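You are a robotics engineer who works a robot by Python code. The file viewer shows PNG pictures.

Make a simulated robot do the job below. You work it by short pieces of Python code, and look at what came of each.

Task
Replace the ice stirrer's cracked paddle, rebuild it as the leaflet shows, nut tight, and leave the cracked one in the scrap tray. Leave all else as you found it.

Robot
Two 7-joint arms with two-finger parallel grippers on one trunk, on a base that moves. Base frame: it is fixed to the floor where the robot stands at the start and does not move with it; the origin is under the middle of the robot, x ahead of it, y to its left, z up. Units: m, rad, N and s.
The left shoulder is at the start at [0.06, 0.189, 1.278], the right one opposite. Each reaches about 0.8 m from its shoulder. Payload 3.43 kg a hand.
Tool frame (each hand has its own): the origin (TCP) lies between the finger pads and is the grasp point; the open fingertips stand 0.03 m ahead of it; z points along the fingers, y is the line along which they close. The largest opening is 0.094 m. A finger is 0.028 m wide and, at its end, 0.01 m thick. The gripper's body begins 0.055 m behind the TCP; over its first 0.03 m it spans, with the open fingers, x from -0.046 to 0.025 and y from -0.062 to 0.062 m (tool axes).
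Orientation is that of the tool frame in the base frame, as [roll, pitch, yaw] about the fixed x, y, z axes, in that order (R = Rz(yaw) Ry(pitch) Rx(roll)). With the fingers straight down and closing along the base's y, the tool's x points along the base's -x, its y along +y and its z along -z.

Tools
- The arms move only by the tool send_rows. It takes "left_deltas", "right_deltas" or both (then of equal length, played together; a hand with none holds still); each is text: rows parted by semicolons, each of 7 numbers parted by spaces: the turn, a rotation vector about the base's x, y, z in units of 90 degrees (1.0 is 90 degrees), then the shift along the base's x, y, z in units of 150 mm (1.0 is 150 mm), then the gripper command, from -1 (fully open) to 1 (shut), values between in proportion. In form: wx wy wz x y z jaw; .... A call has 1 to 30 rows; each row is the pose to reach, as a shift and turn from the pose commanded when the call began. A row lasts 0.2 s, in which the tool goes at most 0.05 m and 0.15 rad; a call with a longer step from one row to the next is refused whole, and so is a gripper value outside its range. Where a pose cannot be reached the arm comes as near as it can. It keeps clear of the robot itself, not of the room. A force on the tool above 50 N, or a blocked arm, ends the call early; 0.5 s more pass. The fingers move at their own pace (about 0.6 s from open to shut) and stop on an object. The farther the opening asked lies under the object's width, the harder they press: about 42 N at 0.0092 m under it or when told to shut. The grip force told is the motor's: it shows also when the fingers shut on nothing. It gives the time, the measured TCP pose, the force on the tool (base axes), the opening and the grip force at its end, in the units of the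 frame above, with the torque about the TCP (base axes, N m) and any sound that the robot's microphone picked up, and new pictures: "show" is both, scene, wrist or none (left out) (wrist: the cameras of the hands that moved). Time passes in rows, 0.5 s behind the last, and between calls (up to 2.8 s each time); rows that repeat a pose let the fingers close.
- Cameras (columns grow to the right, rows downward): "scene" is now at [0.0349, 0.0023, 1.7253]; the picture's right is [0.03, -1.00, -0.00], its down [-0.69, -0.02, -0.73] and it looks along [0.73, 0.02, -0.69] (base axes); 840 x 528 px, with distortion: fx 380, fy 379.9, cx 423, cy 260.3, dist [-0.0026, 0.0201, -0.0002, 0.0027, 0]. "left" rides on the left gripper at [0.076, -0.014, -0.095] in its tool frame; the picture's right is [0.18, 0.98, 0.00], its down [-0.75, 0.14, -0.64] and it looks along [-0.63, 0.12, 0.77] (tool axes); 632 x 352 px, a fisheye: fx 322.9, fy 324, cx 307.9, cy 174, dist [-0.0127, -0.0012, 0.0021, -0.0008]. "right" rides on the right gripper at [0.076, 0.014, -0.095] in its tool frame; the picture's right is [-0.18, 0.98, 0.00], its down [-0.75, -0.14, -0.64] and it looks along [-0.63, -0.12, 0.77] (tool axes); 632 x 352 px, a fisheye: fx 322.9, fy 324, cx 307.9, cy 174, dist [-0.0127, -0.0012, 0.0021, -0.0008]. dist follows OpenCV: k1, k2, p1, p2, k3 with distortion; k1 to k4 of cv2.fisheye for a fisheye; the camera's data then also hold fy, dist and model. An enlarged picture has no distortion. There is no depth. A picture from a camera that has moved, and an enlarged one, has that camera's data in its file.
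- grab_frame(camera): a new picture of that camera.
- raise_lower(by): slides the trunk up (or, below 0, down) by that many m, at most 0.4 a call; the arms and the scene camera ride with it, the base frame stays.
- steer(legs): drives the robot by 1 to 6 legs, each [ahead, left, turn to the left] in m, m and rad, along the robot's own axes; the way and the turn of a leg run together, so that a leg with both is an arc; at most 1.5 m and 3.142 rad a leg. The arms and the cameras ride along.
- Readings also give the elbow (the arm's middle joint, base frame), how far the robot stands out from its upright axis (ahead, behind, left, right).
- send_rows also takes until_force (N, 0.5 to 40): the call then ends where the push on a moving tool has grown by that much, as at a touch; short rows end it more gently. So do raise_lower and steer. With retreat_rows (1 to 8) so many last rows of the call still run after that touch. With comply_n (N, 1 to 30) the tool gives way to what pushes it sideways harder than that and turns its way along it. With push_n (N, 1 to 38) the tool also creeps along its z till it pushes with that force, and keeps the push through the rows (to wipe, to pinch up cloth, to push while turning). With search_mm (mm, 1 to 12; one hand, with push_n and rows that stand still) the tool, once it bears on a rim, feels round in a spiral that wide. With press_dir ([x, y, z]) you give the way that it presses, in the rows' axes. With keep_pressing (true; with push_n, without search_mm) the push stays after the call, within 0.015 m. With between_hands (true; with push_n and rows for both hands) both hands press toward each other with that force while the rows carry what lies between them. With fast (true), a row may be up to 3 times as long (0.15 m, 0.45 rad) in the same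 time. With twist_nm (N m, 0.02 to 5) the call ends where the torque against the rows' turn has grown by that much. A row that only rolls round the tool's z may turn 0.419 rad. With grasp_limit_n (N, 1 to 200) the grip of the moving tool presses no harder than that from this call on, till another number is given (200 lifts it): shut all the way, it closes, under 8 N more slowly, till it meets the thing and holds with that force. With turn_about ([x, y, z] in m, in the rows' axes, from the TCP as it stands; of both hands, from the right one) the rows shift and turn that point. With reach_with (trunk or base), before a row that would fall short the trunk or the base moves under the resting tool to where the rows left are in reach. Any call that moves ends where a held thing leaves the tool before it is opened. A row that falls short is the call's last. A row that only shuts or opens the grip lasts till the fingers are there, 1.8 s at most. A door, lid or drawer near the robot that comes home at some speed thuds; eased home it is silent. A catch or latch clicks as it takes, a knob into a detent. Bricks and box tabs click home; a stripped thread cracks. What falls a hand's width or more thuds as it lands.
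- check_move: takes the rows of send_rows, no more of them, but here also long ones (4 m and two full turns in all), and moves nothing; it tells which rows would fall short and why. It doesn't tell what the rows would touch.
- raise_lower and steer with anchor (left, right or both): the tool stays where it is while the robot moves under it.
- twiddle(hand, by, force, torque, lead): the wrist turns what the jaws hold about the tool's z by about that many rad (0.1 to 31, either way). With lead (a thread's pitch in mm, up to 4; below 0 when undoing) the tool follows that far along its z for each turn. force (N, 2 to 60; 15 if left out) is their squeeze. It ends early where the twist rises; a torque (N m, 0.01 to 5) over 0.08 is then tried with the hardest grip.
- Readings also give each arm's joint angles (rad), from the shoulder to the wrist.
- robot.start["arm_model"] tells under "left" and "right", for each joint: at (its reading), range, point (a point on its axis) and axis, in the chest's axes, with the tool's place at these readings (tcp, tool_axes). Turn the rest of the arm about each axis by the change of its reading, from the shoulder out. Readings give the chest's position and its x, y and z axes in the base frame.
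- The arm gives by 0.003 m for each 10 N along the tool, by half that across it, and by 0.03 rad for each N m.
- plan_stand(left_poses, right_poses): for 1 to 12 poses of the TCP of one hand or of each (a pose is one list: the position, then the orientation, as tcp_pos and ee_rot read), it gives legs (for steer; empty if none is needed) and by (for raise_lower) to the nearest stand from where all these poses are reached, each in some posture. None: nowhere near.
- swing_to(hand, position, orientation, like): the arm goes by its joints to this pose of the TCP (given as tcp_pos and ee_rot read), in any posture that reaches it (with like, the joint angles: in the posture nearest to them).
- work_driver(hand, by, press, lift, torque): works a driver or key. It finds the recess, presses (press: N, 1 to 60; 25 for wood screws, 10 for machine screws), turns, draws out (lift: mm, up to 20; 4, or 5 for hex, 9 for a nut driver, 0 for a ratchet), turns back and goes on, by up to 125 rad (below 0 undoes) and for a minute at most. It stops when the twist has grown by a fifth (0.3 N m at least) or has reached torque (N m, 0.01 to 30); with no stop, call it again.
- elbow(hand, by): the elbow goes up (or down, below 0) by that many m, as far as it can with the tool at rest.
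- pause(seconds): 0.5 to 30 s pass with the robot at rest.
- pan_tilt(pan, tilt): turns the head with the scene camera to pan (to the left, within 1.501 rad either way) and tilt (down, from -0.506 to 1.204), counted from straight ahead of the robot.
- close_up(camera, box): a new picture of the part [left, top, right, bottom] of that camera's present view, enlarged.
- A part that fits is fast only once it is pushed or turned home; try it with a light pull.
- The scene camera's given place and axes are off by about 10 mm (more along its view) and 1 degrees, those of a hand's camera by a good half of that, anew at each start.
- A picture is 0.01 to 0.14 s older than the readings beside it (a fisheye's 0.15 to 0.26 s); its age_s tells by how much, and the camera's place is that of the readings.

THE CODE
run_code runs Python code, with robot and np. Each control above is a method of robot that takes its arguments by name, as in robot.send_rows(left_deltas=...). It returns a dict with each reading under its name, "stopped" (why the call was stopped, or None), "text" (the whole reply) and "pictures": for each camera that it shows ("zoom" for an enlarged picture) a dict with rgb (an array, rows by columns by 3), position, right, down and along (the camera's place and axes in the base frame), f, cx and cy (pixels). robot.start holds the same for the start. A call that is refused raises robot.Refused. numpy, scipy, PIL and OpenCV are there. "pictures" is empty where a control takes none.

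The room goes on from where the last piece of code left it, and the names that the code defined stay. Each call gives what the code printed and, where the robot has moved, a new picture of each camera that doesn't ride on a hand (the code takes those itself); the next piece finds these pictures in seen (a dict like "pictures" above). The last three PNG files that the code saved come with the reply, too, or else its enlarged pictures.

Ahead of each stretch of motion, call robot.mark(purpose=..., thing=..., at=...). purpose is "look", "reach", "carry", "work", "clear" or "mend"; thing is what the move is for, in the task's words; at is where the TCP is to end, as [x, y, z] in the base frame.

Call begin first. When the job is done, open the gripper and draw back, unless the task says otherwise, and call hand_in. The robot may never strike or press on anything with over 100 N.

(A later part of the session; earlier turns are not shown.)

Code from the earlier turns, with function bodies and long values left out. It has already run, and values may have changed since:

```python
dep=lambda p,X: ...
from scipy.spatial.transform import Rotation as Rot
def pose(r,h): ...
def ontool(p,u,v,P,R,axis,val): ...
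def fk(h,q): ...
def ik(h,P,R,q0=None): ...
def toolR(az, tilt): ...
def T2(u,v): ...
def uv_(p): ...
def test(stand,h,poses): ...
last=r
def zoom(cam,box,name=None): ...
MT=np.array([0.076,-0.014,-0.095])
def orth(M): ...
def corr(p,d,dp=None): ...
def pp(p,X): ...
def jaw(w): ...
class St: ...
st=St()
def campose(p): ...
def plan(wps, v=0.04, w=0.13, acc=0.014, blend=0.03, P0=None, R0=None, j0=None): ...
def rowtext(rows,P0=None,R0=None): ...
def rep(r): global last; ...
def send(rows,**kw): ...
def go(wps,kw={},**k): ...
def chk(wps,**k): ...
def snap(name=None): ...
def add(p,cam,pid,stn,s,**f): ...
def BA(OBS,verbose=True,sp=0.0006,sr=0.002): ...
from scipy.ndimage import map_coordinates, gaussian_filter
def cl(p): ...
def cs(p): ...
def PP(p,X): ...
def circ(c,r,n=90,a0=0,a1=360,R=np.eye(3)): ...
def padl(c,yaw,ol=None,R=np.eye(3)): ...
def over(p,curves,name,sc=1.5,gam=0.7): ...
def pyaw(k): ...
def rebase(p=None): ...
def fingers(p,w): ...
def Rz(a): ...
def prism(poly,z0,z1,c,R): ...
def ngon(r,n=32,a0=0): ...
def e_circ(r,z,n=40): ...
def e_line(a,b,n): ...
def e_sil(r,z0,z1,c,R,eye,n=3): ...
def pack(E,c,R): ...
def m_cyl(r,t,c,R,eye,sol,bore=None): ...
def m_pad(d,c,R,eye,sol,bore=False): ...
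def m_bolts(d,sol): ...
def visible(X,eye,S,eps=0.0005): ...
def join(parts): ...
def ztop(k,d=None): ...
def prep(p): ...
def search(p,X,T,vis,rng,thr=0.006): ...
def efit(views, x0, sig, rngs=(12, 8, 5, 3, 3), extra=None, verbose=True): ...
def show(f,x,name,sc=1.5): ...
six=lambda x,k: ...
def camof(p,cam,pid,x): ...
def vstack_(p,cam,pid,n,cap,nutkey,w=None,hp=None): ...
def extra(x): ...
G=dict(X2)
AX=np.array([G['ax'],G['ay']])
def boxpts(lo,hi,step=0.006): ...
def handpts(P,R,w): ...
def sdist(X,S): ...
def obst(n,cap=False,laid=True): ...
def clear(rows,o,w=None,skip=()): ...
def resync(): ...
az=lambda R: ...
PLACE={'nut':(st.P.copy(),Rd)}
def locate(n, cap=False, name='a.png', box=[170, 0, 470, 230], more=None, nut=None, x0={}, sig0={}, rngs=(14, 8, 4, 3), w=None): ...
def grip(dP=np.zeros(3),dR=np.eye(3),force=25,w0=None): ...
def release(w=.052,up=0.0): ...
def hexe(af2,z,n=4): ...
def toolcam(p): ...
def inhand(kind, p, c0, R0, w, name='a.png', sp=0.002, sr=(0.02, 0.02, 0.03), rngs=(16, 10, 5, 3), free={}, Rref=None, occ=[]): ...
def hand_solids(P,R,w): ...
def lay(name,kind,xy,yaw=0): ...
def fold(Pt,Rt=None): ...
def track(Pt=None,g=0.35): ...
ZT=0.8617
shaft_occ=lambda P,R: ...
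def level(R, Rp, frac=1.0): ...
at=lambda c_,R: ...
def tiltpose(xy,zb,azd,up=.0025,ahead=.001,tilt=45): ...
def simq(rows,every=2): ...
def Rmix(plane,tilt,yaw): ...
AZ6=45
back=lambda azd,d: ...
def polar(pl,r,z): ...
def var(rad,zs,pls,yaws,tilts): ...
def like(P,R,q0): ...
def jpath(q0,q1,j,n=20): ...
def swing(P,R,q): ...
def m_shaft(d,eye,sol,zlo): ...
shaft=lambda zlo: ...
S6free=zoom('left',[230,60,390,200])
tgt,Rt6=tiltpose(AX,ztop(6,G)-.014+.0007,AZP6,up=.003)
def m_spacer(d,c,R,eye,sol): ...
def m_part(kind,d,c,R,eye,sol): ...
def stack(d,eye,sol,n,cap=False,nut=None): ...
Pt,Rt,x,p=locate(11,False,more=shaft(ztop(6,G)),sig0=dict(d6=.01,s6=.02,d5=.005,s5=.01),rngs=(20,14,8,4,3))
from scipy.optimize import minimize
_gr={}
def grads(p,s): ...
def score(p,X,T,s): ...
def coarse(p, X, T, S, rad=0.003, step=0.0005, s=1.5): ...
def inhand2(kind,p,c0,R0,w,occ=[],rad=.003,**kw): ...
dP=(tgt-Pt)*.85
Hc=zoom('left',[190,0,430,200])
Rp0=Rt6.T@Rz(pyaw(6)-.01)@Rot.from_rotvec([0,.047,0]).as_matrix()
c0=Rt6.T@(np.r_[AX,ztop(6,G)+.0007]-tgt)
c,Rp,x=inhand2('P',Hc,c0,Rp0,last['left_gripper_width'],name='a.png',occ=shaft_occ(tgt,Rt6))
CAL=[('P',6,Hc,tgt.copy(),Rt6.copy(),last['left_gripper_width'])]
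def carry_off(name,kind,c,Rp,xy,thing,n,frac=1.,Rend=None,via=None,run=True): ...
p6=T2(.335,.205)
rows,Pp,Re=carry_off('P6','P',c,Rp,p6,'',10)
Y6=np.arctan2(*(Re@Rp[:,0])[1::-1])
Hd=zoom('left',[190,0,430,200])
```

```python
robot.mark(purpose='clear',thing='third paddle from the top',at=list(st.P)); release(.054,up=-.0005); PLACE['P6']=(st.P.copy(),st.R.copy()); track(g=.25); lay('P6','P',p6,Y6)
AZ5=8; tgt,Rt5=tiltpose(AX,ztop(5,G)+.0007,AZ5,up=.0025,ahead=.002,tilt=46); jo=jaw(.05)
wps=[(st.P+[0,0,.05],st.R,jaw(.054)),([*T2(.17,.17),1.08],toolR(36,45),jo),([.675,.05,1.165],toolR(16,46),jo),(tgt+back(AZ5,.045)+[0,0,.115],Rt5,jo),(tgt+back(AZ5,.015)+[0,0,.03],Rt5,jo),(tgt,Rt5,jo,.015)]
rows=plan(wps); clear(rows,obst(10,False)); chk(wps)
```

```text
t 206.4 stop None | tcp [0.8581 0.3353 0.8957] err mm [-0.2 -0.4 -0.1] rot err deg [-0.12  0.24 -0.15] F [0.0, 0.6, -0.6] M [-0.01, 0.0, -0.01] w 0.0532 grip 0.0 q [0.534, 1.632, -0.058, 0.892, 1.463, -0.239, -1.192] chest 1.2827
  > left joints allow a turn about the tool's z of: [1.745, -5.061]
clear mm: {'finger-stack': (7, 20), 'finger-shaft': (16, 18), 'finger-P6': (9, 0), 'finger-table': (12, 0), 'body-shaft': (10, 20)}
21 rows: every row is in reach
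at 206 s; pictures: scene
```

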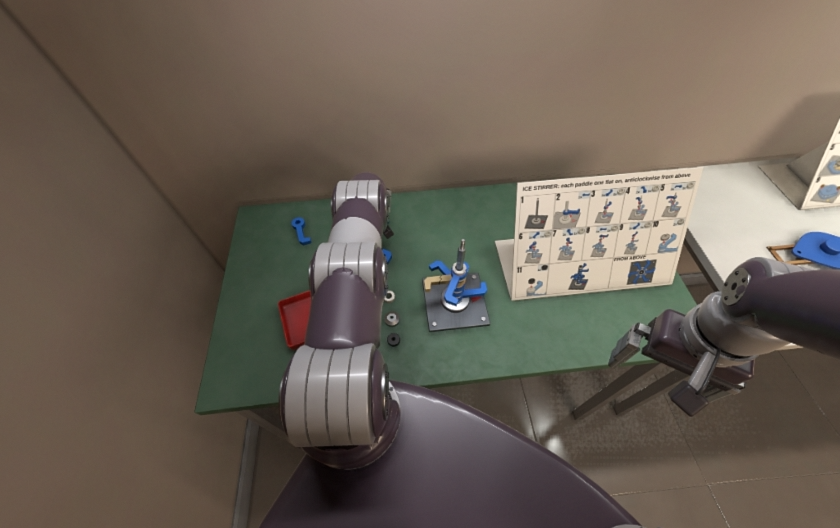

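```python
def locate(n,cap=False,name='a.png',box=[170,0,470,230],more=None,nut=None,x0={},sig0={},rngs=(7,4,3),w=None,occ=None,p=None,rad=.004):
    p=p or zoom('left',box); w=w or last['left_gripper_width']; P,R=campose(p); hs=hand_solids(P,R,w)
    def f(x,sol):
        q=camof(p,'L','q',x); dp=six(x,'q'); Rt=Rot.from_rotvec(dp[3:]).as_matrix()@R; Pt=np.array(p['position'])+dp[:3]-Rt@MT
        parts=list(stack(x,np.array(p['position']),sol,n,cap,nut))+(more(x,Pt,Rt,q['position'],sol) if more else [])
        X,T,S=join(parts); return q,X,T,(S+hand_solids(Pt,Rt,w)+(occ(Pt,Rt) if occ else []) if sol else [])
    x={**G,**{'q'+a:0. for a in 'xyzabc'},**x0}; sig={**{'q'+a:(.0012 if a in 'xyz' else .0015) for a in 'xyzabc'},**sig0}
    sh=coarse(*f(x,True),rad=rad,step=.0008); x['qx'],x['qy'],x['qz']=-sh
    x=efit([f],x,sig,rngs=rngs)
    if name: show(f,x,name)
    dp=six(x,'q'); Rt=Rot.from_rotvec(dp[3:]).as_matrix()@R; Pt=np.array(p['position'])+dp[:3]-Rt@MT
    print('true tcp',Pt,'minus cmd mm',np.round((Pt-st.P)*1000,2),'deg',np.round(np.degrees(Rot.from_matrix(Rt@st.R.T).as_rotvec()),2))
    return Pt,Rt,x,p
robot.mark(purpose='reach',thing='third spacer',at=list(tgt)); send(rows); G['d5']=.047
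Pt,Rt,x,p=locate(10,False,more=shaft(ztop(6,G)-.012),sig0=dict(d5=.01,s5=.02,d4=.005,s4=.01),box=[150,0,470,230]); print((Pt-tgt)*1000)
Zh=zoom('scene',[410,215,510,330],'b.png')
```

```text
t 211.7 stop None | tcp [ 0.7077 -0.0243  1.0417] err mm [-0.2 -0.9 -0.6] rot err deg [ 0.04 -0.12 -0.09] F [0.0, 0.4, -0.6] M [0.01, 0.0, 0.01] w 0.0506 grip 0.0 q [-0.033, 0.321, 0.913, 1.99, 0.147, -0.887, 0.016] chest 1.288
  > left joints allow a turn about the tool's z of: [2.967, -2.967]
edges [279] med px 0.55 {'qx': (np.float64(0.0013), 0.0002), 'qy': (np.float64(0.0007), 0.0002), 'qz': (np.float64(0.0018), 0.0002), 'qa': (np.float64(0.0022), 0.0009), 'qb': (np.float64(0.0006), 0.001), 'qc': (np.float64(-0.0001), 0.0013), 'd5': (np.float64(0.0567), 0.0027), 's5': (np.float64(-0.0025), 0.0019), 'd4': (np.float64(0.0004), 0.0037), 's4': (np.float64(0.0042), 0.0057)}
true tcp [ 0.7066 -0.0239  1.0436] minus cmd mm [-1.37 -0.44  1.27] deg [0.11 0.04 0.08]
[-1.3691 -0.4442  1.2748]
at 212 s; pictures: scene, a.png, b.png
```

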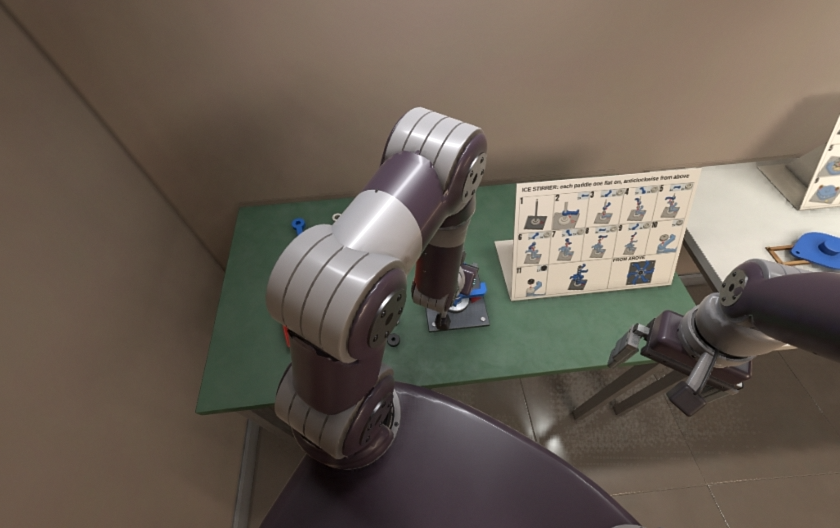

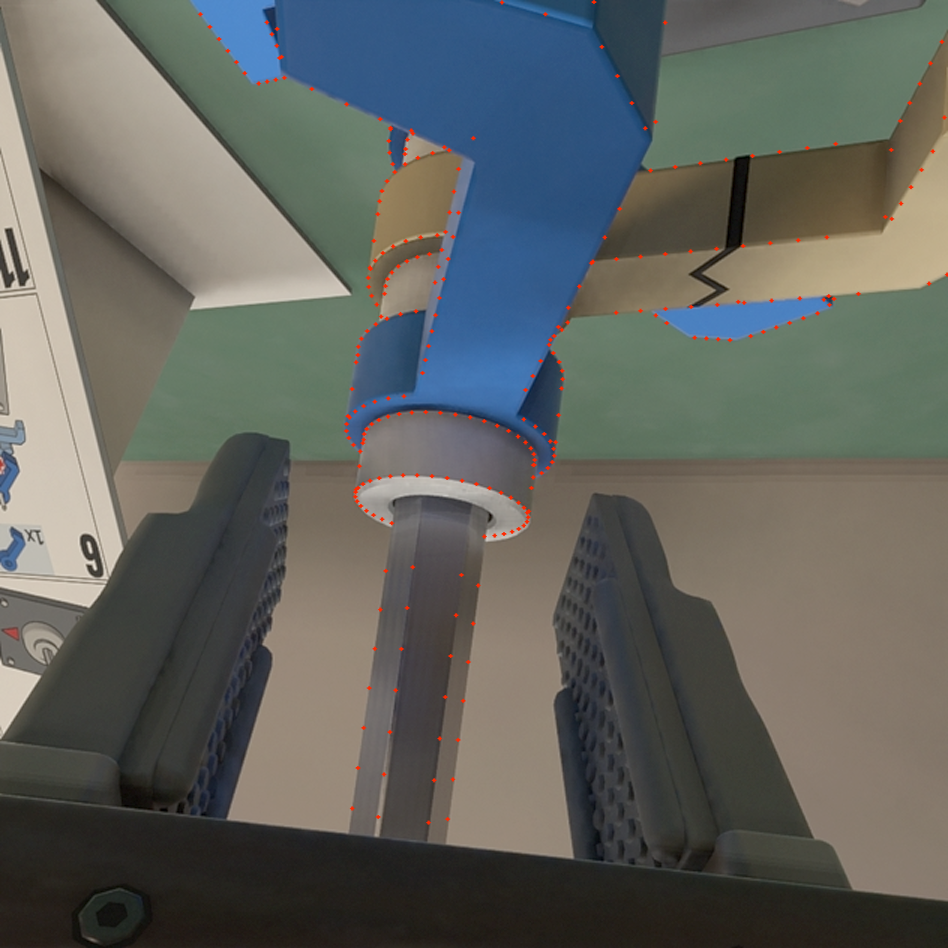

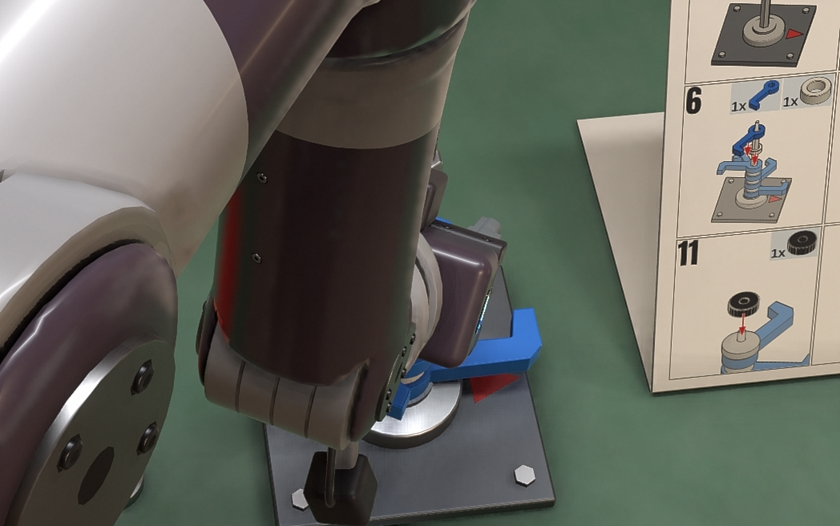

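```python
dP=(tgt-Pt)*.8; track(Pt,.4); CAL.append(('Sopen',5,p,Pt.copy(),Rt.copy(),last['left_gripper_width']))
send([(st.P+dP,st.R,jaw(.042))]+[(st.P+dP,st.R,1)]*4,grasp_limit_n=25)
Hw=zoom('left',[150,0,470,230]); Hc=zoom('left',[230,60,390,200]); CAL.append(('S',5,Hw,Hc,tgt.copy(),Rt5.copy(),last['left_gripper_width']))
Rp0=Rt5.T@Rz(pyaw(5))@Rot.from_rotvec([0,.05,0]).as_matrix(); c0=Rt5.T@(np.r_[AX,ztop(5,G)+.0127]-tgt)
c,Rp,x=inhand2('S',Hc,c0,Rp0,last['left_gripper_width'],name='a.png',occ=shaft_occ(tgt,Rt5)); print(c0)
s5=T2(.258,.272); rows,Pp,Re=carry_off('S5','S',c,Rp,s5,'',9,frac=.5,Rend=Rz(np.radians(34)),via=[([*T2(.11,.13),1.165],Rz(np.radians(20))@st.R,1)])
```

```text
t 214.3 stop None | tcp [ 0.7075 -0.0229  1.0409] err mm [-1.   0.4 -0.9] rot err deg [-0.01  0.28 -0.09] F [-0.2, -0.6, 1.4] M [0.0, 0.02, -0.03] w 0.0288 grip 23.9 q [-0.024, 0.326, 0.911, 1.981, 0.138, -0.874, 0.014] chest 1.2879
  > left joints allow a turn about the tool's z of: [2.967, -2.967]
coarse mm [ 1.2  -0.38 -2.47]
edges [98] med px 0.19 {'hx': (np.float64(0.0), 0.0001), 'hy': (np.float64(0.0), 0.0), 'hz': (np.float64(0.0), 0.0002), 'ha': (np.float64(0.0025), 0.0026), 'hb': (np.float64(-0.0027), 0.0034)}
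in tool [ 0.0098 -0.0004  0.0195] rot vs expected deg [ 0.14 -0.15  0.  ]
[0.0086 0.     0.022 ]
lowest finger 0.002174135040118985
clear mm: {'finger-stack': (10, 0), 'finger-shaft': (6, 3), 'finger-S6': (20, 22), 'finger-table': (2, 24), 'body-shaft': (8, 0), 'cam-tray': (15, 24), 'cam-P7': (22, 24)}
25 rows: every row is in reach
at 214 s; pictures: scene, a.png
```

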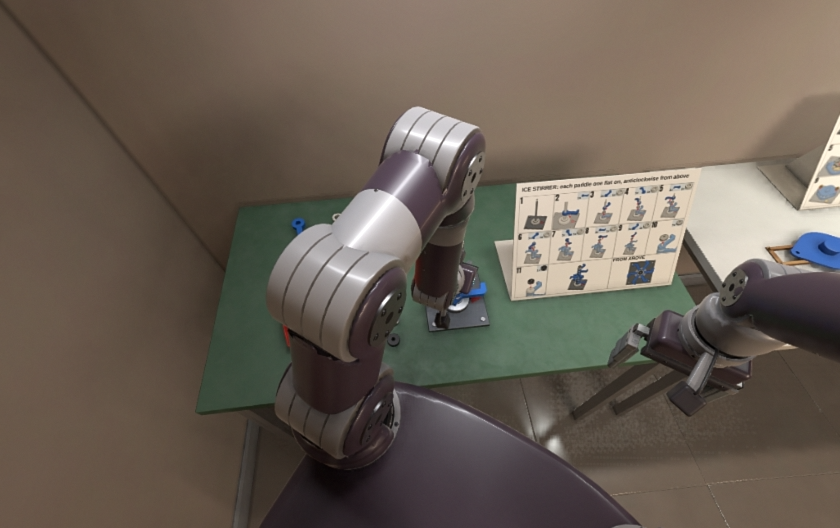

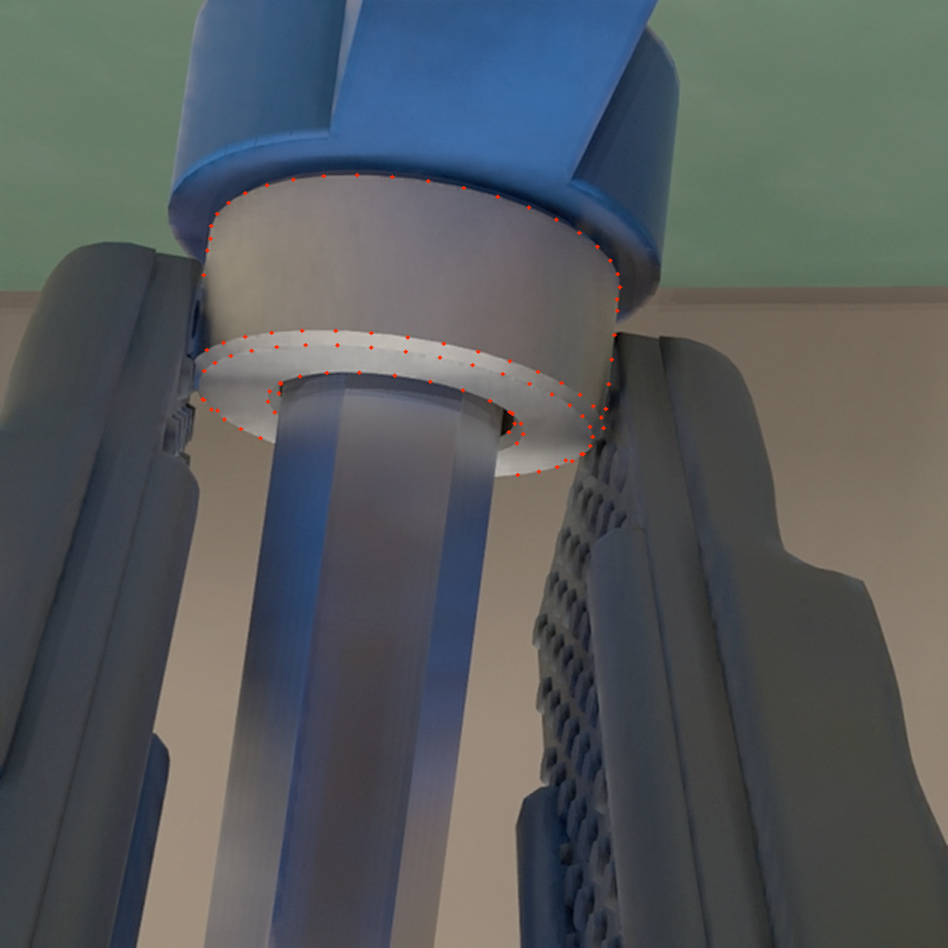

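```python
robot.mark(purpose='carry',thing='third spacer',at=list(Pp)); r=send(rows); print(track(g=0)-st.P)
Hd=zoom('left',[230,60,390,200]); c2,Rp2,x=inhand2('S',Hd,c,Rp,last['left_gripper_width'],name='a.png')
if not r['stopped'] and np.linalg.norm(c2-c)<.002:
    robot.mark(purpose='clear',thing='third spacer',at=list(st.P)); release(.046,up=0); PLACE['S5']=(st.P.copy(),st.R.copy()); track(g=.25); lay('S5','S',s5)
    AZP5=np.degrees(pyaw(5))-180; tgt,Rt5=tiltpose(AX,ztop(5,G)-.014+.0007,AZP5,up=.003,ahead=.001,tilt=47.5); jo=jaw(.054)
    wps=[(st.P+[0,0,.05],st.R,jaw(.046)),([*T2(.13,.19),1.08],toolR(30,45),jo),([.67,.05,1.15],toolR(14,47),jo),(tgt+back(AZP5,.05)+[0,0,.11],Rt5,jo),(tgt+back(AZP5,.015)+[0,0,.03],Rt5,jo),(tgt,Rt5,jo,.015)]
    rows=plan(wps); clear(rows,obst(9,False)); chk(wps)
```

```text
t 219.7 stop None | tcp [0.756  0.3477 0.8935] err mm [-1.2  1.5 -1.9] rot err deg [-0.08 -0.18 -0.05] F [0.1, 0.2, 2.1] M [0.02, -0.06, -0.01] w 0.0288 grip 24.1 q [0.733, 1.216, 0.508, 1.047, -0.026, -0.387, 0.014] chest 1.2874
  > left joints allow a turn about the tool's z of: [2.967, -2.967]
[-0.0016  0.0012 -0.0015]
coarse mm [-0.78  0.1   1.48]
edges [124] med px 0.14 {'hx': (np.float64(0.0005), 0.0001), 'hy': (np.float64(-0.0001), 0.0), 'hz': (np.float64(-0.001), 0.0002), 'ha': (np.float64(-0.0006), 0.0023), 'hb': (np.float64(-0.0225), 0.0022)}
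in tool [ 0.0095 -0.0004  0.02  ] rot vs expected deg [-0.03 -1.29  0.  ]
t 221.5 stop None | tcp [0.7569 0.3453 0.8933] err mm [-0.3 -0.9 -2.1] rot err deg [-0.19 -0.13  0.19] F [-0.5, -0.8, -0.1] M [-0.02, 0.01, -0.01] w 0.0455 grip 0.1 q [0.73, 1.216, 0.508, 1.047, -0.019, -0.386, 0.01] chest 1.2873
  > left joints allow a turn about the tool's z of: [2.967, -2.967]
clear mm: {'finger-stack': (9, 19), 'finger-shaft': (13, 12), 'finger-S6': (20, 0), 'finger-S5': (7, 0), 'finger-table': (12, 0), 'body-shaft': (13, 19), 'cam-tray': (17, 0)}
20 rows: every row is in reach
at 221 s; pictures: scene, a.png
```

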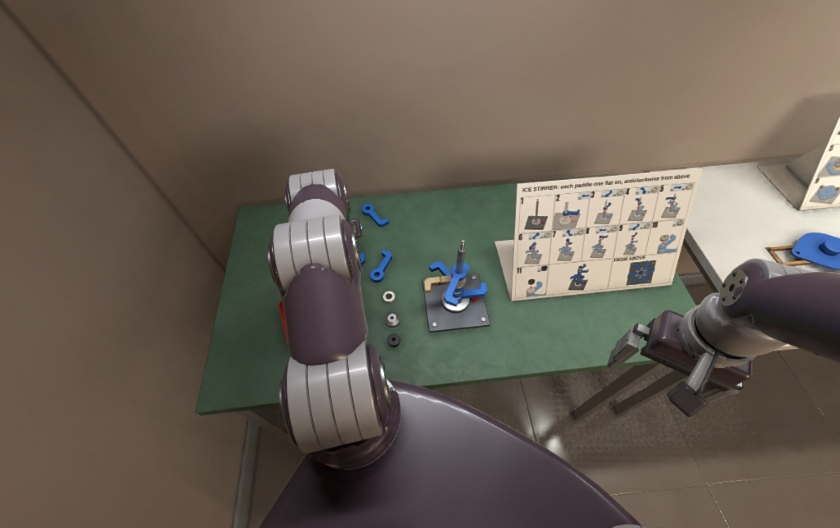

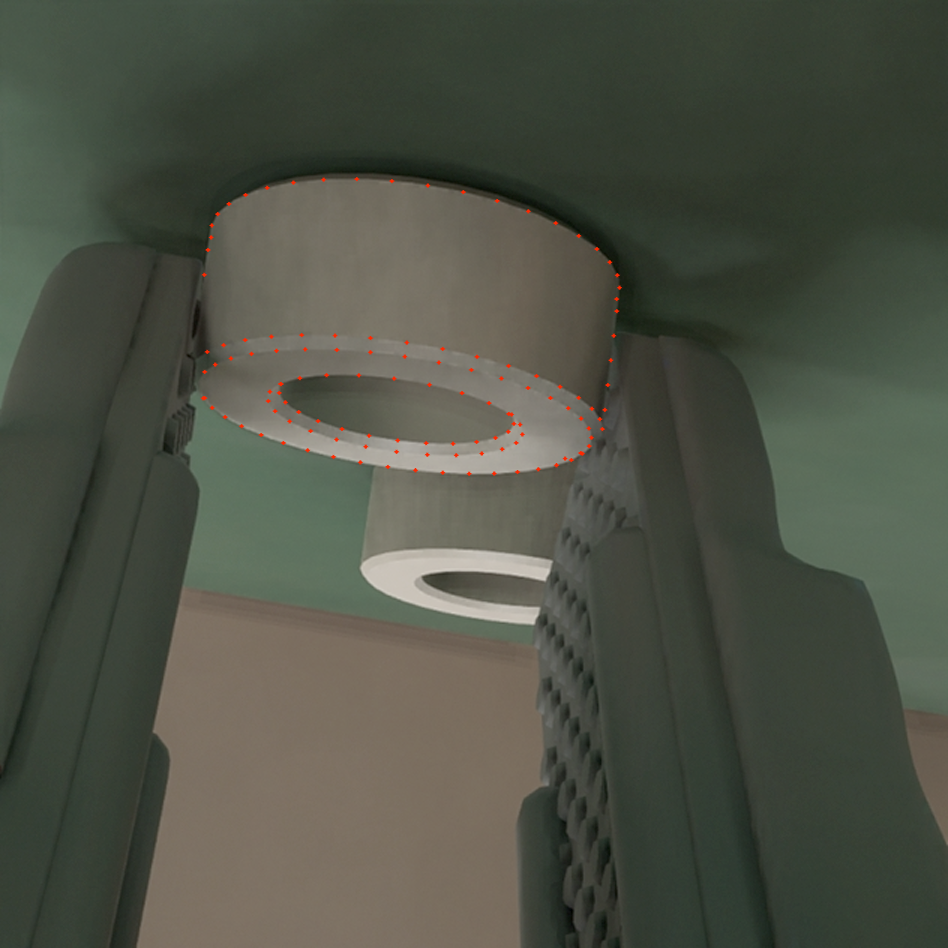

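```python
robot.mark(purpose='reach',thing='fourth paddle from the top',at=list(tgt)); send(rows)
Pt,Rt,x,p=locate(9,False,more=shaft(ztop(5,G)),sig0=dict(d5=.01,s5=.02,d4=.005,s4=.01),box=[150,0,470,230],name='b.png'); print((Pt-tgt)*1000)
if np.abs(Pt-tgt).max()<.004:
    dP=(tgt-Pt)*.8; track(Pt,.4); CAL.append(('Popen',5,p,Pt.copy(),Rt.copy(),last['left_gripper_width']))
    send([(st.P+dP,st.R,jaw(.046))]+[(st.P+dP,st.R,1)]*4,grasp_limit_n=30)
    Hw=zoom('left',[150,0,470,230]); Hc=zoom('left',[190,0,430,200]); CAL.append(('P',5,Hw,Hc,tgt.copy(),Rt5.copy(),last['left_gripper_width']))
    Rp0=Rt5.T@Rz(pyaw(5)+x['s5'])@Rot.from_rotvec([0,x['d5'],0]).as_matrix(); c0=Rt5.T@(np.r_[AX,ztop(5,G)+.0007]-tgt)
    c,Rp,x=inhand2('P',Hc,c0,Rp0,last['left_gripper_width'],name='a.png',occ=shaft_occ(tgt,Rt5)); print(c0)
    p5=T2(.275,.075); rows,Pp,Re=carry_off('P5','P',c,Rp,p5,'',8,Rend=Rz(np.radians(8)),via=[([*T2(.13,.06),1.165],level(st.R,Rp),1)]); Y5=np.arctan2(*(Re@Rp[:,0])[1::-1]); qs=simq(rows,4)
```

```text
t 226.6 stop None | tcp [ 0.7074 -0.0257  1.0268] err mm [ 1.3 -2.3 -1.7] rot err deg [-0.07  0.05  0.04] F [0.2, 0.0, -0.5] M [0.02, 0.02, 0.01] w 0.054 grip 0.1 q [-0.019, 0.367, 0.958, 1.941, 0.106, -0.951, 0.021] chest 1.2853
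  > left joints allow a turn about the tool's z of: [2.967, -2.967]
edges [229] med px 0.39 {'qx': (np.float64(0.0012), 0.0001), 'qy': (np.float64(0.0005), 0.0002), 'qz': (np.float64(0.001), 0.0002), 'qa': (np.float64(0.0017), 0.0009), 'qb': (np.float64(0.0002), 0.0011), 'qc': (np.float64(-0.0002), 0.0014), 'd5': (np.float64(0.0557), 0.0021), 's5': (np.float64(-0.0069), 0.0018), 'd4': (np.float64(0.0086), 0.0035), 's4': (np.float64(0.0183), 0.0062)}
true tcp [ 0.7073 -0.0252  1.028 ] minus cmd mm [ 1.15 -1.74 -0.48] deg [ 0.01  0.06 -0.08]
[ 1.1526 -1.7445 -0.4756]
t 228.3 stop None | tcp [ 0.7065 -0.0242  1.0288] err mm [ 0.9 -1.5  0.1] rot err deg [-0.08  0.17 -0.08] F [-0.2, 0.0, -0.7] M [0.02, -0.01, 0.02] w 0.0344 grip 26.7 q [-0.012, 0.36, 0.955, 1.948, 0.099, -0.948, 0.019] chest 1.2853
  > left joints allow a turn about the tool's z of: [2.967, -2.967]
coarse mm [ 0.72 -0.52  0.53]
edges [95] med px 0.42 {'hx': (np.float64(0.0003), 0.0001), 'hy': (np.float64(0.0002), 0.0001), 'hz': (np.float64(-0.0006), 0.0001), 'ha': (np.float64(0.0007), 0.0034), 'hb': (np.float64(-0.0029), 0.0015), 'hc': (np.float64(0.0046), 0.0016)}
in tool [ 0.0076 -0.0004  0.0218] rot vs expected deg [ 0.04 -0.17  0.26]
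[ 0.0066 -0.      0.0218]
lowest finger 0.004419518281001178
clear mm: {'finger-stack': (11, 0), 'finger-shaft': (8, 0), 'finger-P6': (23, 24), 'finger-table': (4, 24), 'body-shaft': (9, 1), 'cam-P8': (22, 24)}
25 rows: every row is in reach
0 [-0.01  0.34  0.93  1.97  0.1  -0.9   0.01] step 0.05 0.0 0.0
4 [-0.01  0.13  0.79  2.12  0.12 -0.68 -0.02] step 0.06 0.0 0.0
8 [ 0.06 -0.06  0.6   2.2   0.09 -0.38 -0.05] step 0.09 0.0 0.0
12 [ 0.39  0.37  0.42  1.89 -0.59 -0.35  0.36] step 0.12 0.0 0.0
16 [ 0.44  0.88  0.36  1.41 -0.52 -0.31  0.34] step 0.14 0.0 0.0
20 [ 0.45  1.25  0.34  1.1  -0.44 -0.35  0.27] step 0.06 0.0 0.0
24 [ 0.45  1.34  0.33  1.03 -0.44 -0.35  0.26] step 0.02 0.0 0.0
at 228 s; pictures: scene, b.png, a.png
```

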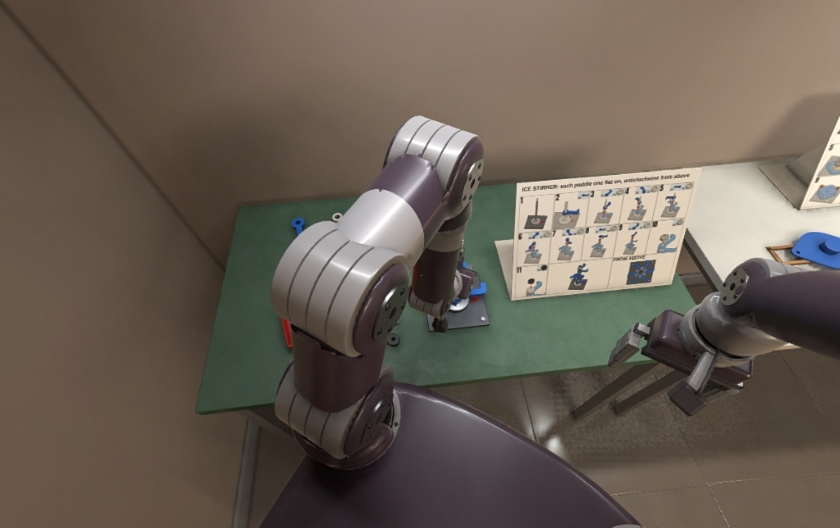

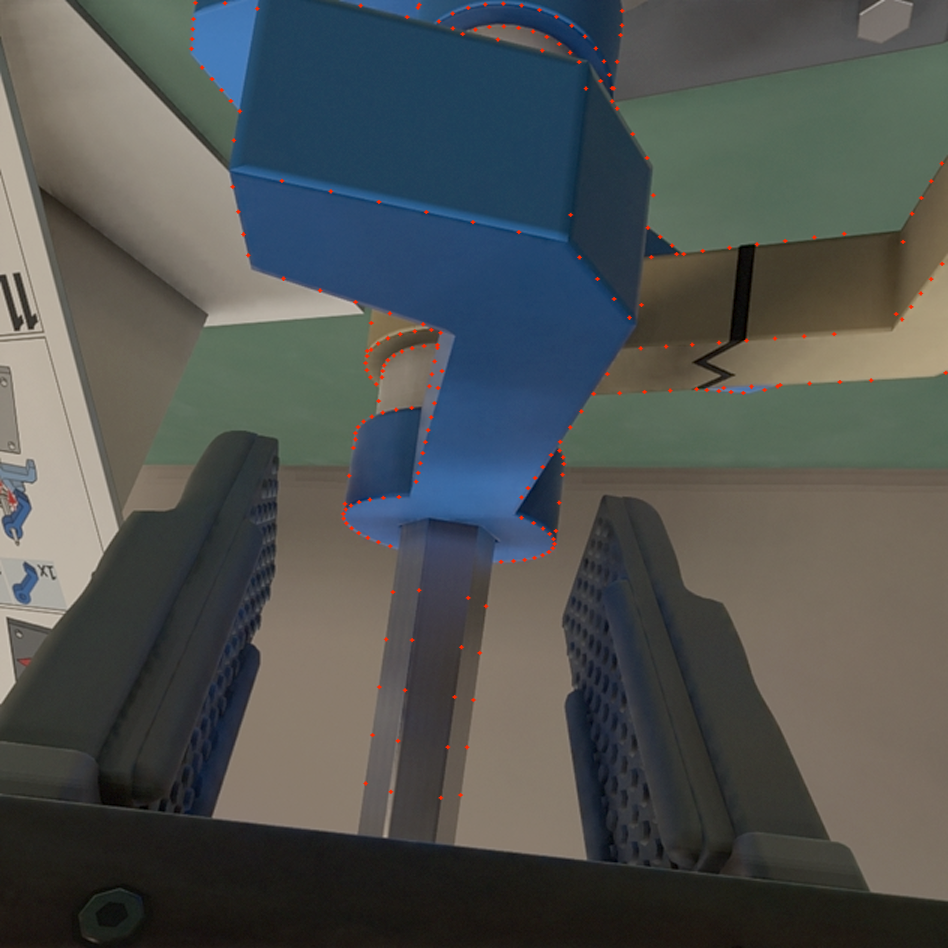

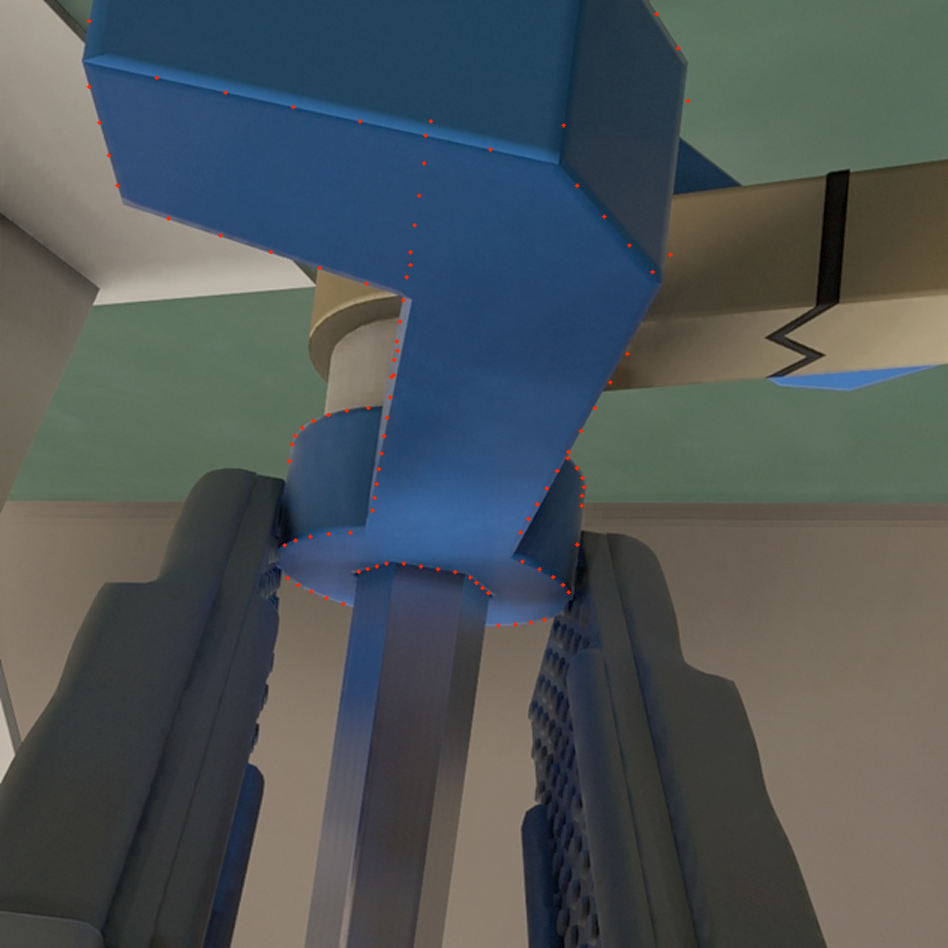

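```python
robot.mark(purpose='carry',thing='fourth paddle from the top',at=list(Pp)); r=send(rows); print(track(g=0)-st.P)
Hd=zoom('left',[190,0,430,200]); c2,Rp2,x=inhand2('P',Hd,c,Rp,last['left_gripper_width'],name='a.png')
if not r['stopped'] and np.linalg.norm(c2-c)<.002:
    robot.mark(purpose='clear',thing='fourth paddle from the top',at=list(st.P)); release(.054,up=0); PLACE['P5']=(st.P.copy(),st.R.copy()); track(g=.25); lay('P5','P',p5,Y5)
    AZ4=-5; tgt,Rt4=tiltpose(AX,ztop(4,G)+.0007,AZ4,up=.003,ahead=.0015,tilt=46); jo=jaw(.05)
    wps=[(st.P+[0,0,.06],st.R,jaw(.054)),([*T2(.14,.12),1.06],toolR(12,45),jo),([.665,.055,1.12],toolR(4,46),jo),(tgt+back(AZ4,.06)+[0,0,.09],Rt4,jo),(tgt+back(AZ4,.02)+[0,0,.025],Rt4,jo),(tgt,Rt4,jo,.015)]
    rows=plan(wps); clear(rows,obst(8,False)); chk(wps)
```

```text
t 233.9 stop None | tcp [0.8823 0.2008 0.8971] err mm [-1.5  0.6 -0.3] rot err deg [-0.09  0.17  0.04] F [-0.2, 0.4, -0.3] M [0.04, -0.02, 0.03] w 0.0344 grip 27.5 q [0.452, 1.306, 0.396, 0.988, -0.445, -0.346, 0.271] chest 1.286
  > left joints allow a turn about the tool's z of: [4.538, -2.793]
[-0.0018  0.0001 -0.0006]
coarse mm [ 0.09 -0.02 -0.14]
edges [115] med px 0.38 {'hx': (np.float64(-0.0), 0.0001), 'hy': (np.float64(0.0001), 0.0001), 'hz': (np.float64(0.0), 0.0001), 'ha': (np.float64(0.0042), 0.0034), 'hb': (np.float64(0.001), 0.0014), 'hc': (np.float64(0.0006), 0.0015)}
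in tool [ 0.0077 -0.0003  0.0217] rot vs expected deg [0.24 0.06 0.03]
t 234.9 stop None | tcp [0.882  0.2005 0.8971] err mm [-1.8  0.3 -0.3] rot err deg [-0.17  0.15 -0.05] F [-0.1, -0.4, -0.4] M [0.0, 0.03, -0.02] w 0.0534 grip 0.1 q [0.452, 1.306, 0.396, 0.99, -0.449, -0.344, 0.274] chest 1.286
  > left joints allow a turn about the tool's z of: [4.538, -2.793]
clear mm: {'finger-stack': (7, 18), 'finger-shaft': (16, 17), 'finger-P6': (17, 0), 'finger-P5': (8, 0), 'finger-table': (14, 0), 'body-shaft': (10, 18)}
19 rows: every row is in reach
at 235 s; pictures: scene, a.png
```

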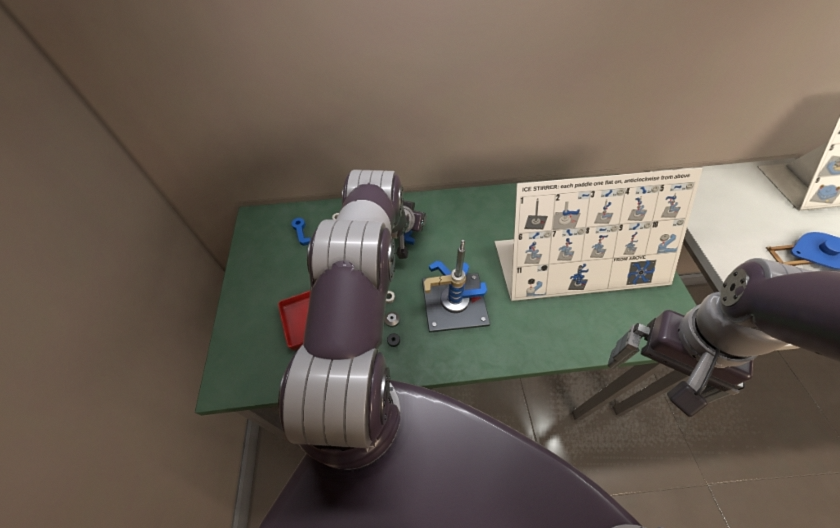

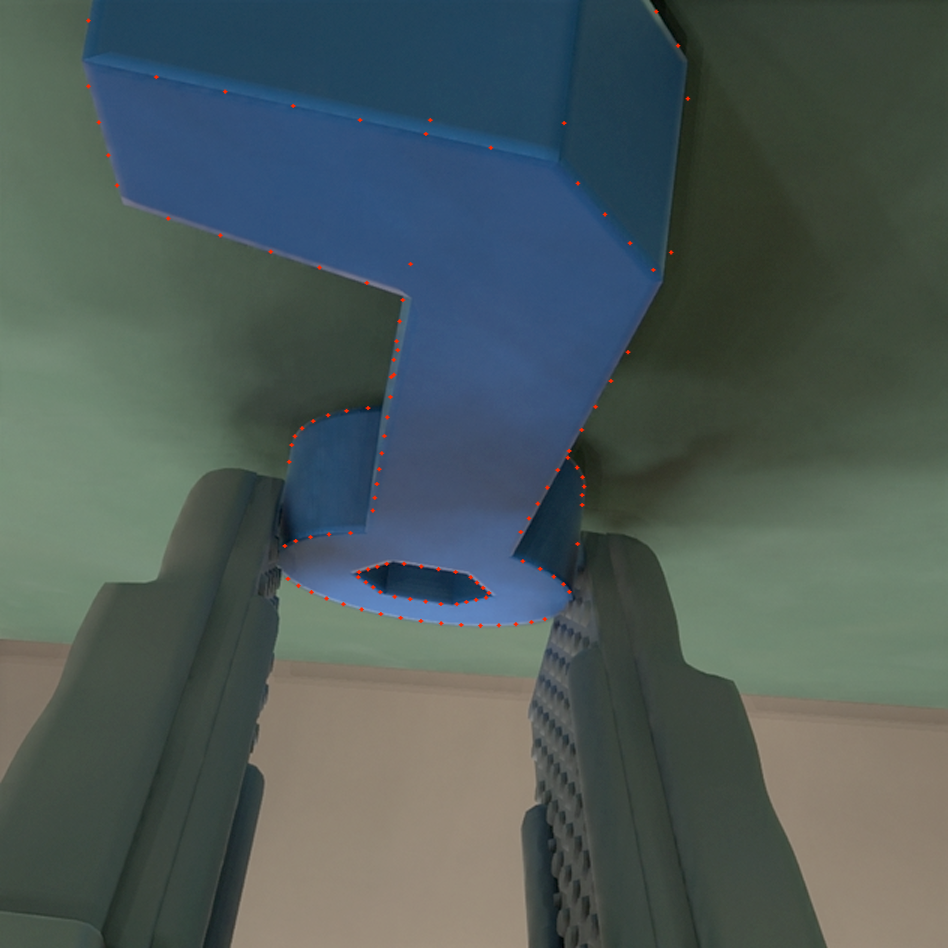

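```python
robot.mark(purpose='reach',thing='spacer above the cracked paddle',at=list(tgt)); send(rows); G['d4']=.05
Pt,Rt,x,p=locate(8,False,more=shaft(ztop(5,G)-.012),sig0=dict(d4=.015,s4=.02,d3=.005,s3=.01),box=[150,0,470,230],name='b.png'); print((Pt-tgt)*1000)
if np.abs(Pt-tgt).max()<.004:
    dP=(tgt-Pt)*.8; track(Pt,.4); CAL.append(('Sopen',4,p,Pt.copy(),Rt.copy(),last['left_gripper_width']))
    send([(st.P+dP,st.R,jaw(.042))]+[(st.P+dP,st.R,1)]*4,grasp_limit_n=25)
    Hw=zoom('left',[150,0,470,230]); Hc=zoom('left',[230,60,390,200]); CAL.append(('S',4,Hw,Hc,tgt.copy(),Rt4.copy(),last['left_gripper_width']))
    Rp0=Rt4.T@Rz(np.radians(AZ4+180))@Rot.from_rotvec([0,.03,0]).as_matrix(); c0=Rt4.T@(np.r_[AX,ztop(4,G)+.0127]-tgt)
    c,Rp,x=inhand2('S',Hc,c0,Rp0,last['left_gripper_width'],name='a.png',occ=shaft_occ(tgt,Rt4)); print(c0)
    s4=T2(.222,.2); rows,Pp,Re=carry_off('S4','S',c,Rp,s4,'',7,frac=.7,Rend=Rz(np.radians(38)),via=[([*T2(.10,.11),1.165],Rz(np.radians(22))@st.R,1)])
```

```text
t 239.1 stop None | tcp [ 0.7084 -0.0212  1.0141] err mm [ 1.  -0.  -2.8] rot err deg [0.07 0.04 0.05] F [0.2, 0.2, -0.2] M [-0.03, -0.02, 0.01] w 0.0504 grip 0.0 q [0.131, 0.422, 0.934, 1.918, -0.208, -0.932, -0.038] chest 1.284
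  > left joints allow a turn about the tool's z of: [2.967, -2.967]
edges [369] med px 0.47 {'qx': (np.float64(0.0022), 0.0002), 'qy': (np.float64(0.0021), 0.0002), 'qz': (np.float64(0.0027), 0.0001), 'qa': (np.float64(0.001), 0.0008), 'qb': (np.float64(0.0004), 0.001), 'qc': (np.float64(0.0003), 0.0013), 'd4': (np.float64(0.0496), 0.0035), 's4': (np.float64(0.0059), 0.0041), 'd3': (np.float64(0.005), 0.0026), 's3': (np.float64(-0.0004), 0.0071)}
true tcp [ 0.7082 -0.0203  1.0168] minus cmd mm [ 0.85  0.89 -0.15] deg [0.09 0.06 0.1 ]
[ 0.8492  0.8871 -0.1462]
t 241.1 stop None | tcp [ 0.708  -0.0209  1.0163] err mm [ 1.   0.6 -0.7] rot err deg [-0.01  0.16  0.13] F [0.9, -0.3, -0.5] M [-0.02, -0.03, -0.01] w 0.0283 grip 24.1 q [0.133, 0.415, 0.929, 1.923, -0.211, -0.923, -0.037] chest 1.284
  > left joints allow a turn about the tool's z of: [2.967, -2.967]
coarse mm [ 0.31  0.16 -0.07]
edges [89] med px 0.25 {'hx': (np.float64(0.0008), 0.0001), 'hy': (np.float64(-0.0004), 0.0), 'hz': (np.float64(-0.002), 0.0003), 'ha': (np.float64(0.0235), 0.0031), 'hb': (np.float64(0.0103), 0.004)}
in tool [ 0.0097 -0.0002  0.0206] rot vs expected deg [1.35 0.59 0.  ]
[0.0086 0.     0.0227]
lowest finger 0.0023870728787181994
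clear mm: {'finger-stack': (10, 0), 'finger-shaft': (5, 5), 'finger-P8': (15, 24), 'finger-P7': (22, 24), 'finger-P6': (25, 21), 'finger-table': (2, 24), 'body-shaft': (7, 1), 'cam-P8': (20, 24)}
25 rows: every row is in reach
at 241 s; pictures: scene, b.png, a.png
```

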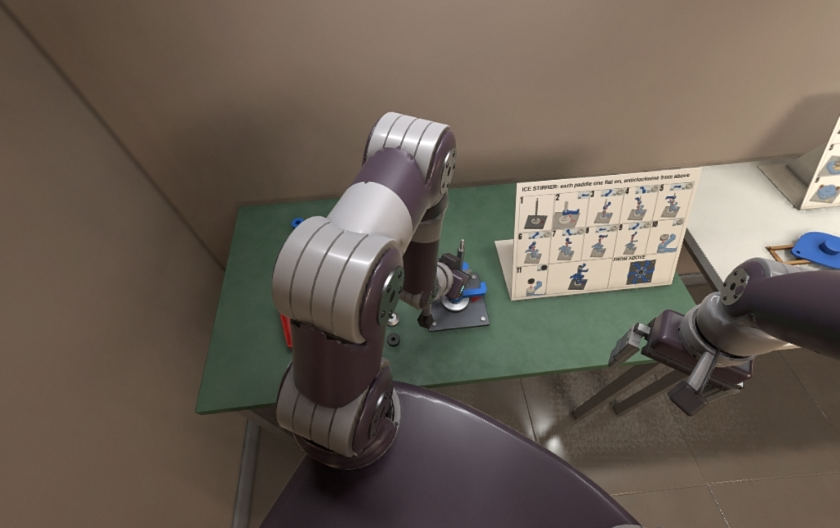

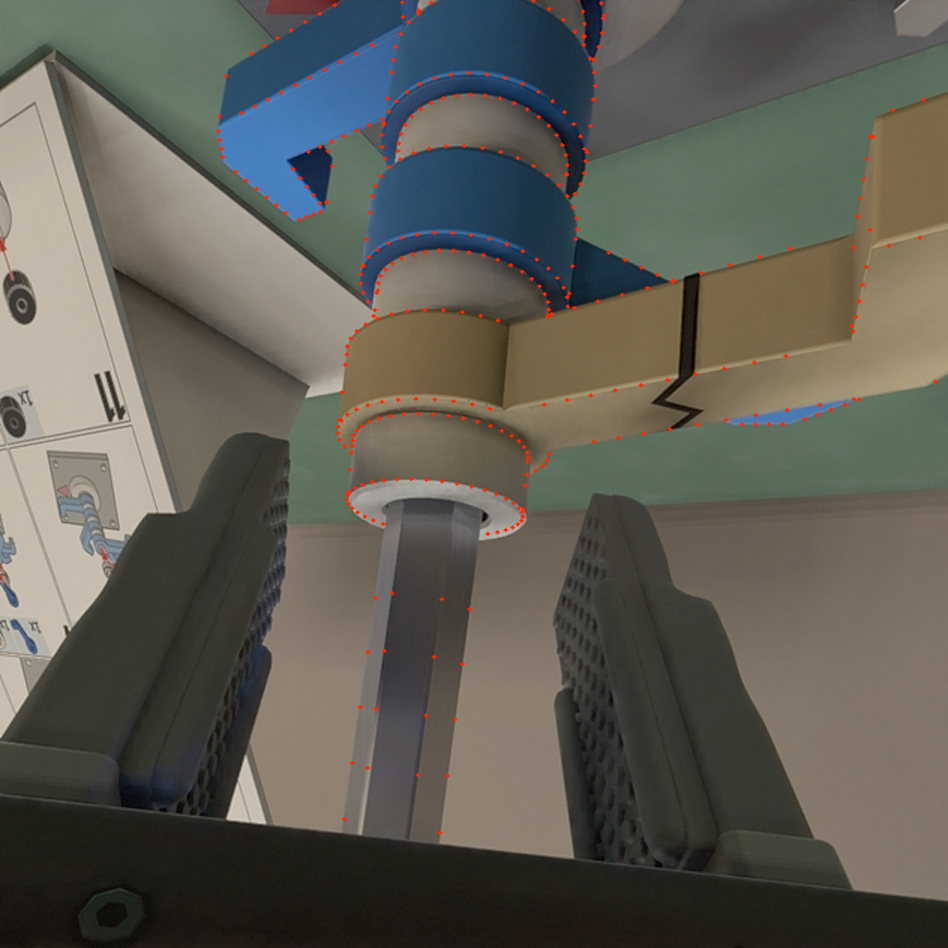

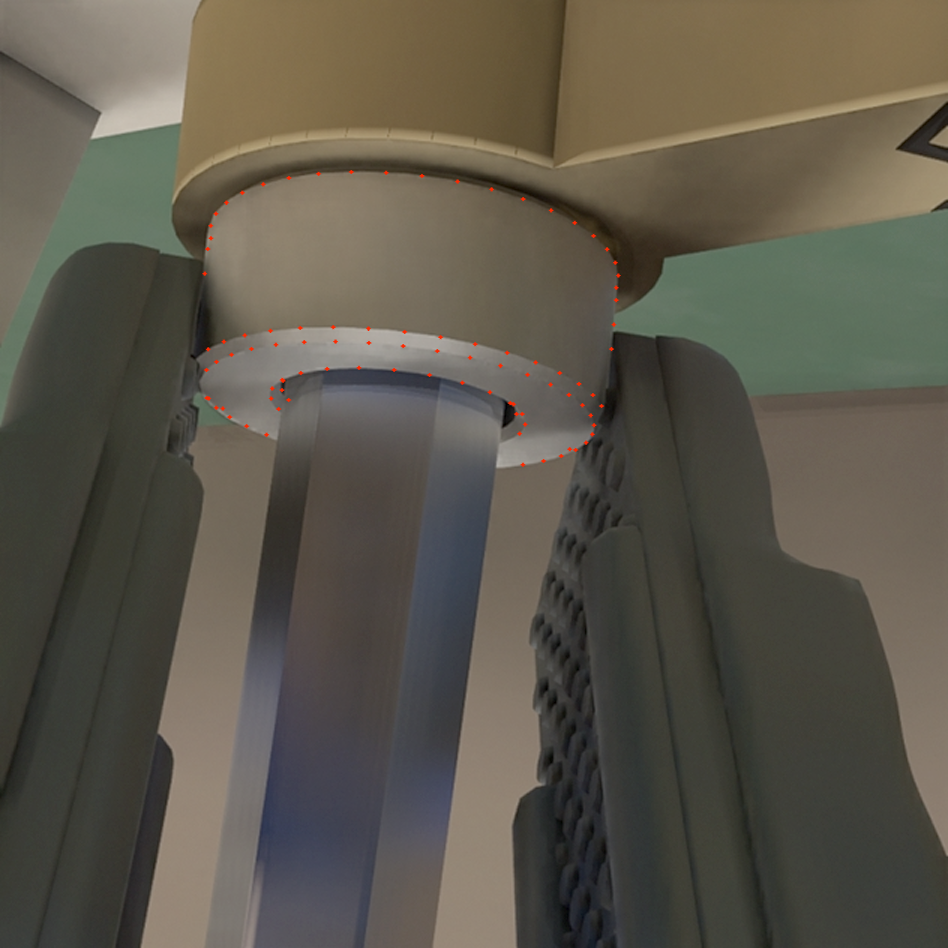

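```python
robot.mark(purpose='carry',thing='spacer above the cracked paddle',at=list(Pp)); r=send(rows); print(track(g=0)-st.P)
Hd=zoom('left',[230,60,390,200]); c2,Rp2,x=inhand2('S',Hd,c,Rp,last['left_gripper_width'],name='a.png')
if not r['stopped'] and np.linalg.norm(c2-c)<.0025:
    robot.mark(purpose='clear',thing='spacer above the cracked paddle',at=list(st.P)); release(.046,up=0); PLACE['S4']=(st.P.copy(),st.R.copy()); track(g=.25); lay('S4','S',s4)
    AZP4=-41; tgt,Rt4=tiltpose(AX,ztop(4,G)-.014+.0007,AZP4,up=.003,ahead=.001,tilt=48); jo=jaw(.054)
    wps=[(st.P+[0,0,.07],st.R,jaw(.046)),([*T2(.12,.15),1.04],toolR(10,46),jo),([*T2(.03,.10),1.085],toolR(-25,47),jo),(tgt+back(AZP4,.05)+[0,0,.07],Rt4,jo),(tgt+back(AZP4,.015)+[0,0,.025],Rt4,jo),(tgt,Rt4,jo,.015)]
    rows=plan(wps); clear(rows,obst(7,False)); chk(wps); qs=simq(rows,4)
    Zh=zoom('scene',[260,260,400,370],'b.png')
```

```text
t 246.8 stop None | tcp [0.7709 0.2675 0.8948] err mm [ 0.6  0.7 -1.3] rot err deg [-0.17  0.05 -0.08] F [-0.3, -0.4, -0.1] M [0.0, 0.01, 0.04] w 0.0282 grip 23.6 q [0.609, 1.105, 0.602, 1.201, -0.038, -0.531, -0.019] chest 1.2844
  > left joints allow a turn about the tool's z of: [2.967, -2.967]
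[-0.0003  0.0006 -0.0003]
coarse mm [-0.07 -0.06  0.1 ]
edges [116] med px 0.13 {'hx': (np.float64(0.0001), 0.0001), 'hy': (np.float64(-0.0), 0.0), 'hz': (np.float64(-0.0002), 0.0002), 'ha': (np.float64(-0.0035), 0.0025), 'hb': (np.float64(-0.0073), 0.0024)}
in tool [ 0.0098 -0.0003  0.0205] rot vs expected deg [-0.2  -0.42  0.  ]
t 248.0 stop None | tcp [0.7708 0.2667 0.8977] err mm [ 0.5 -0.1  1.6] rot err deg [-0.2   0.17  0.13] F [0.4, -0.6, -0.7] M [0.03, 0.02, 0.0] w 0.0462 grip 0.0 q [0.609, 1.1, 0.602, 1.204, -0.038, -0.525, -0.017] chest 1.2844
  > left joints allow a turn about the tool's z of: [2.967, -2.967]
clear mm: {'finger-stack': (9, 18), 'finger-shaft': (18, 18), 'finger-P8': (18, 0), 'finger-P6': (21, 0), 'finger-S5': (20, 0), 'finger-S4': (7, 0), 'finger-table': (12, 0), 'body-shaft': (13, 18)}
19 rows: every row is in reach
0 [ 0.61  1.07  0.61  1.23 -0.03 -0.53 -0.03] step 0.03 0.0 0.0
4 [ 0.62  0.66  0.68  1.63 -0.33 -0.62  0.07] step 0.15 0.0 0.0
8 [ 0.68  0.44  0.67  1.94 -0.9  -0.75  0.11] step 0.14 0.0 0.0
12 [ 0.64  0.41  0.61  2.04 -1.34 -0.81  0.1 ] step 0.07 0.0 0.0
16 [ 0.47  0.6   0.69  1.86 -1.19 -0.84 -0.01] step 0.04 0.0 0.0
18 [ 0.44  0.65  0.7   1.81 -1.15 -0.85 -0.03] step 0.02 0.0 0.0
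at 248 s; pictures: scene, a.png, b.png
```

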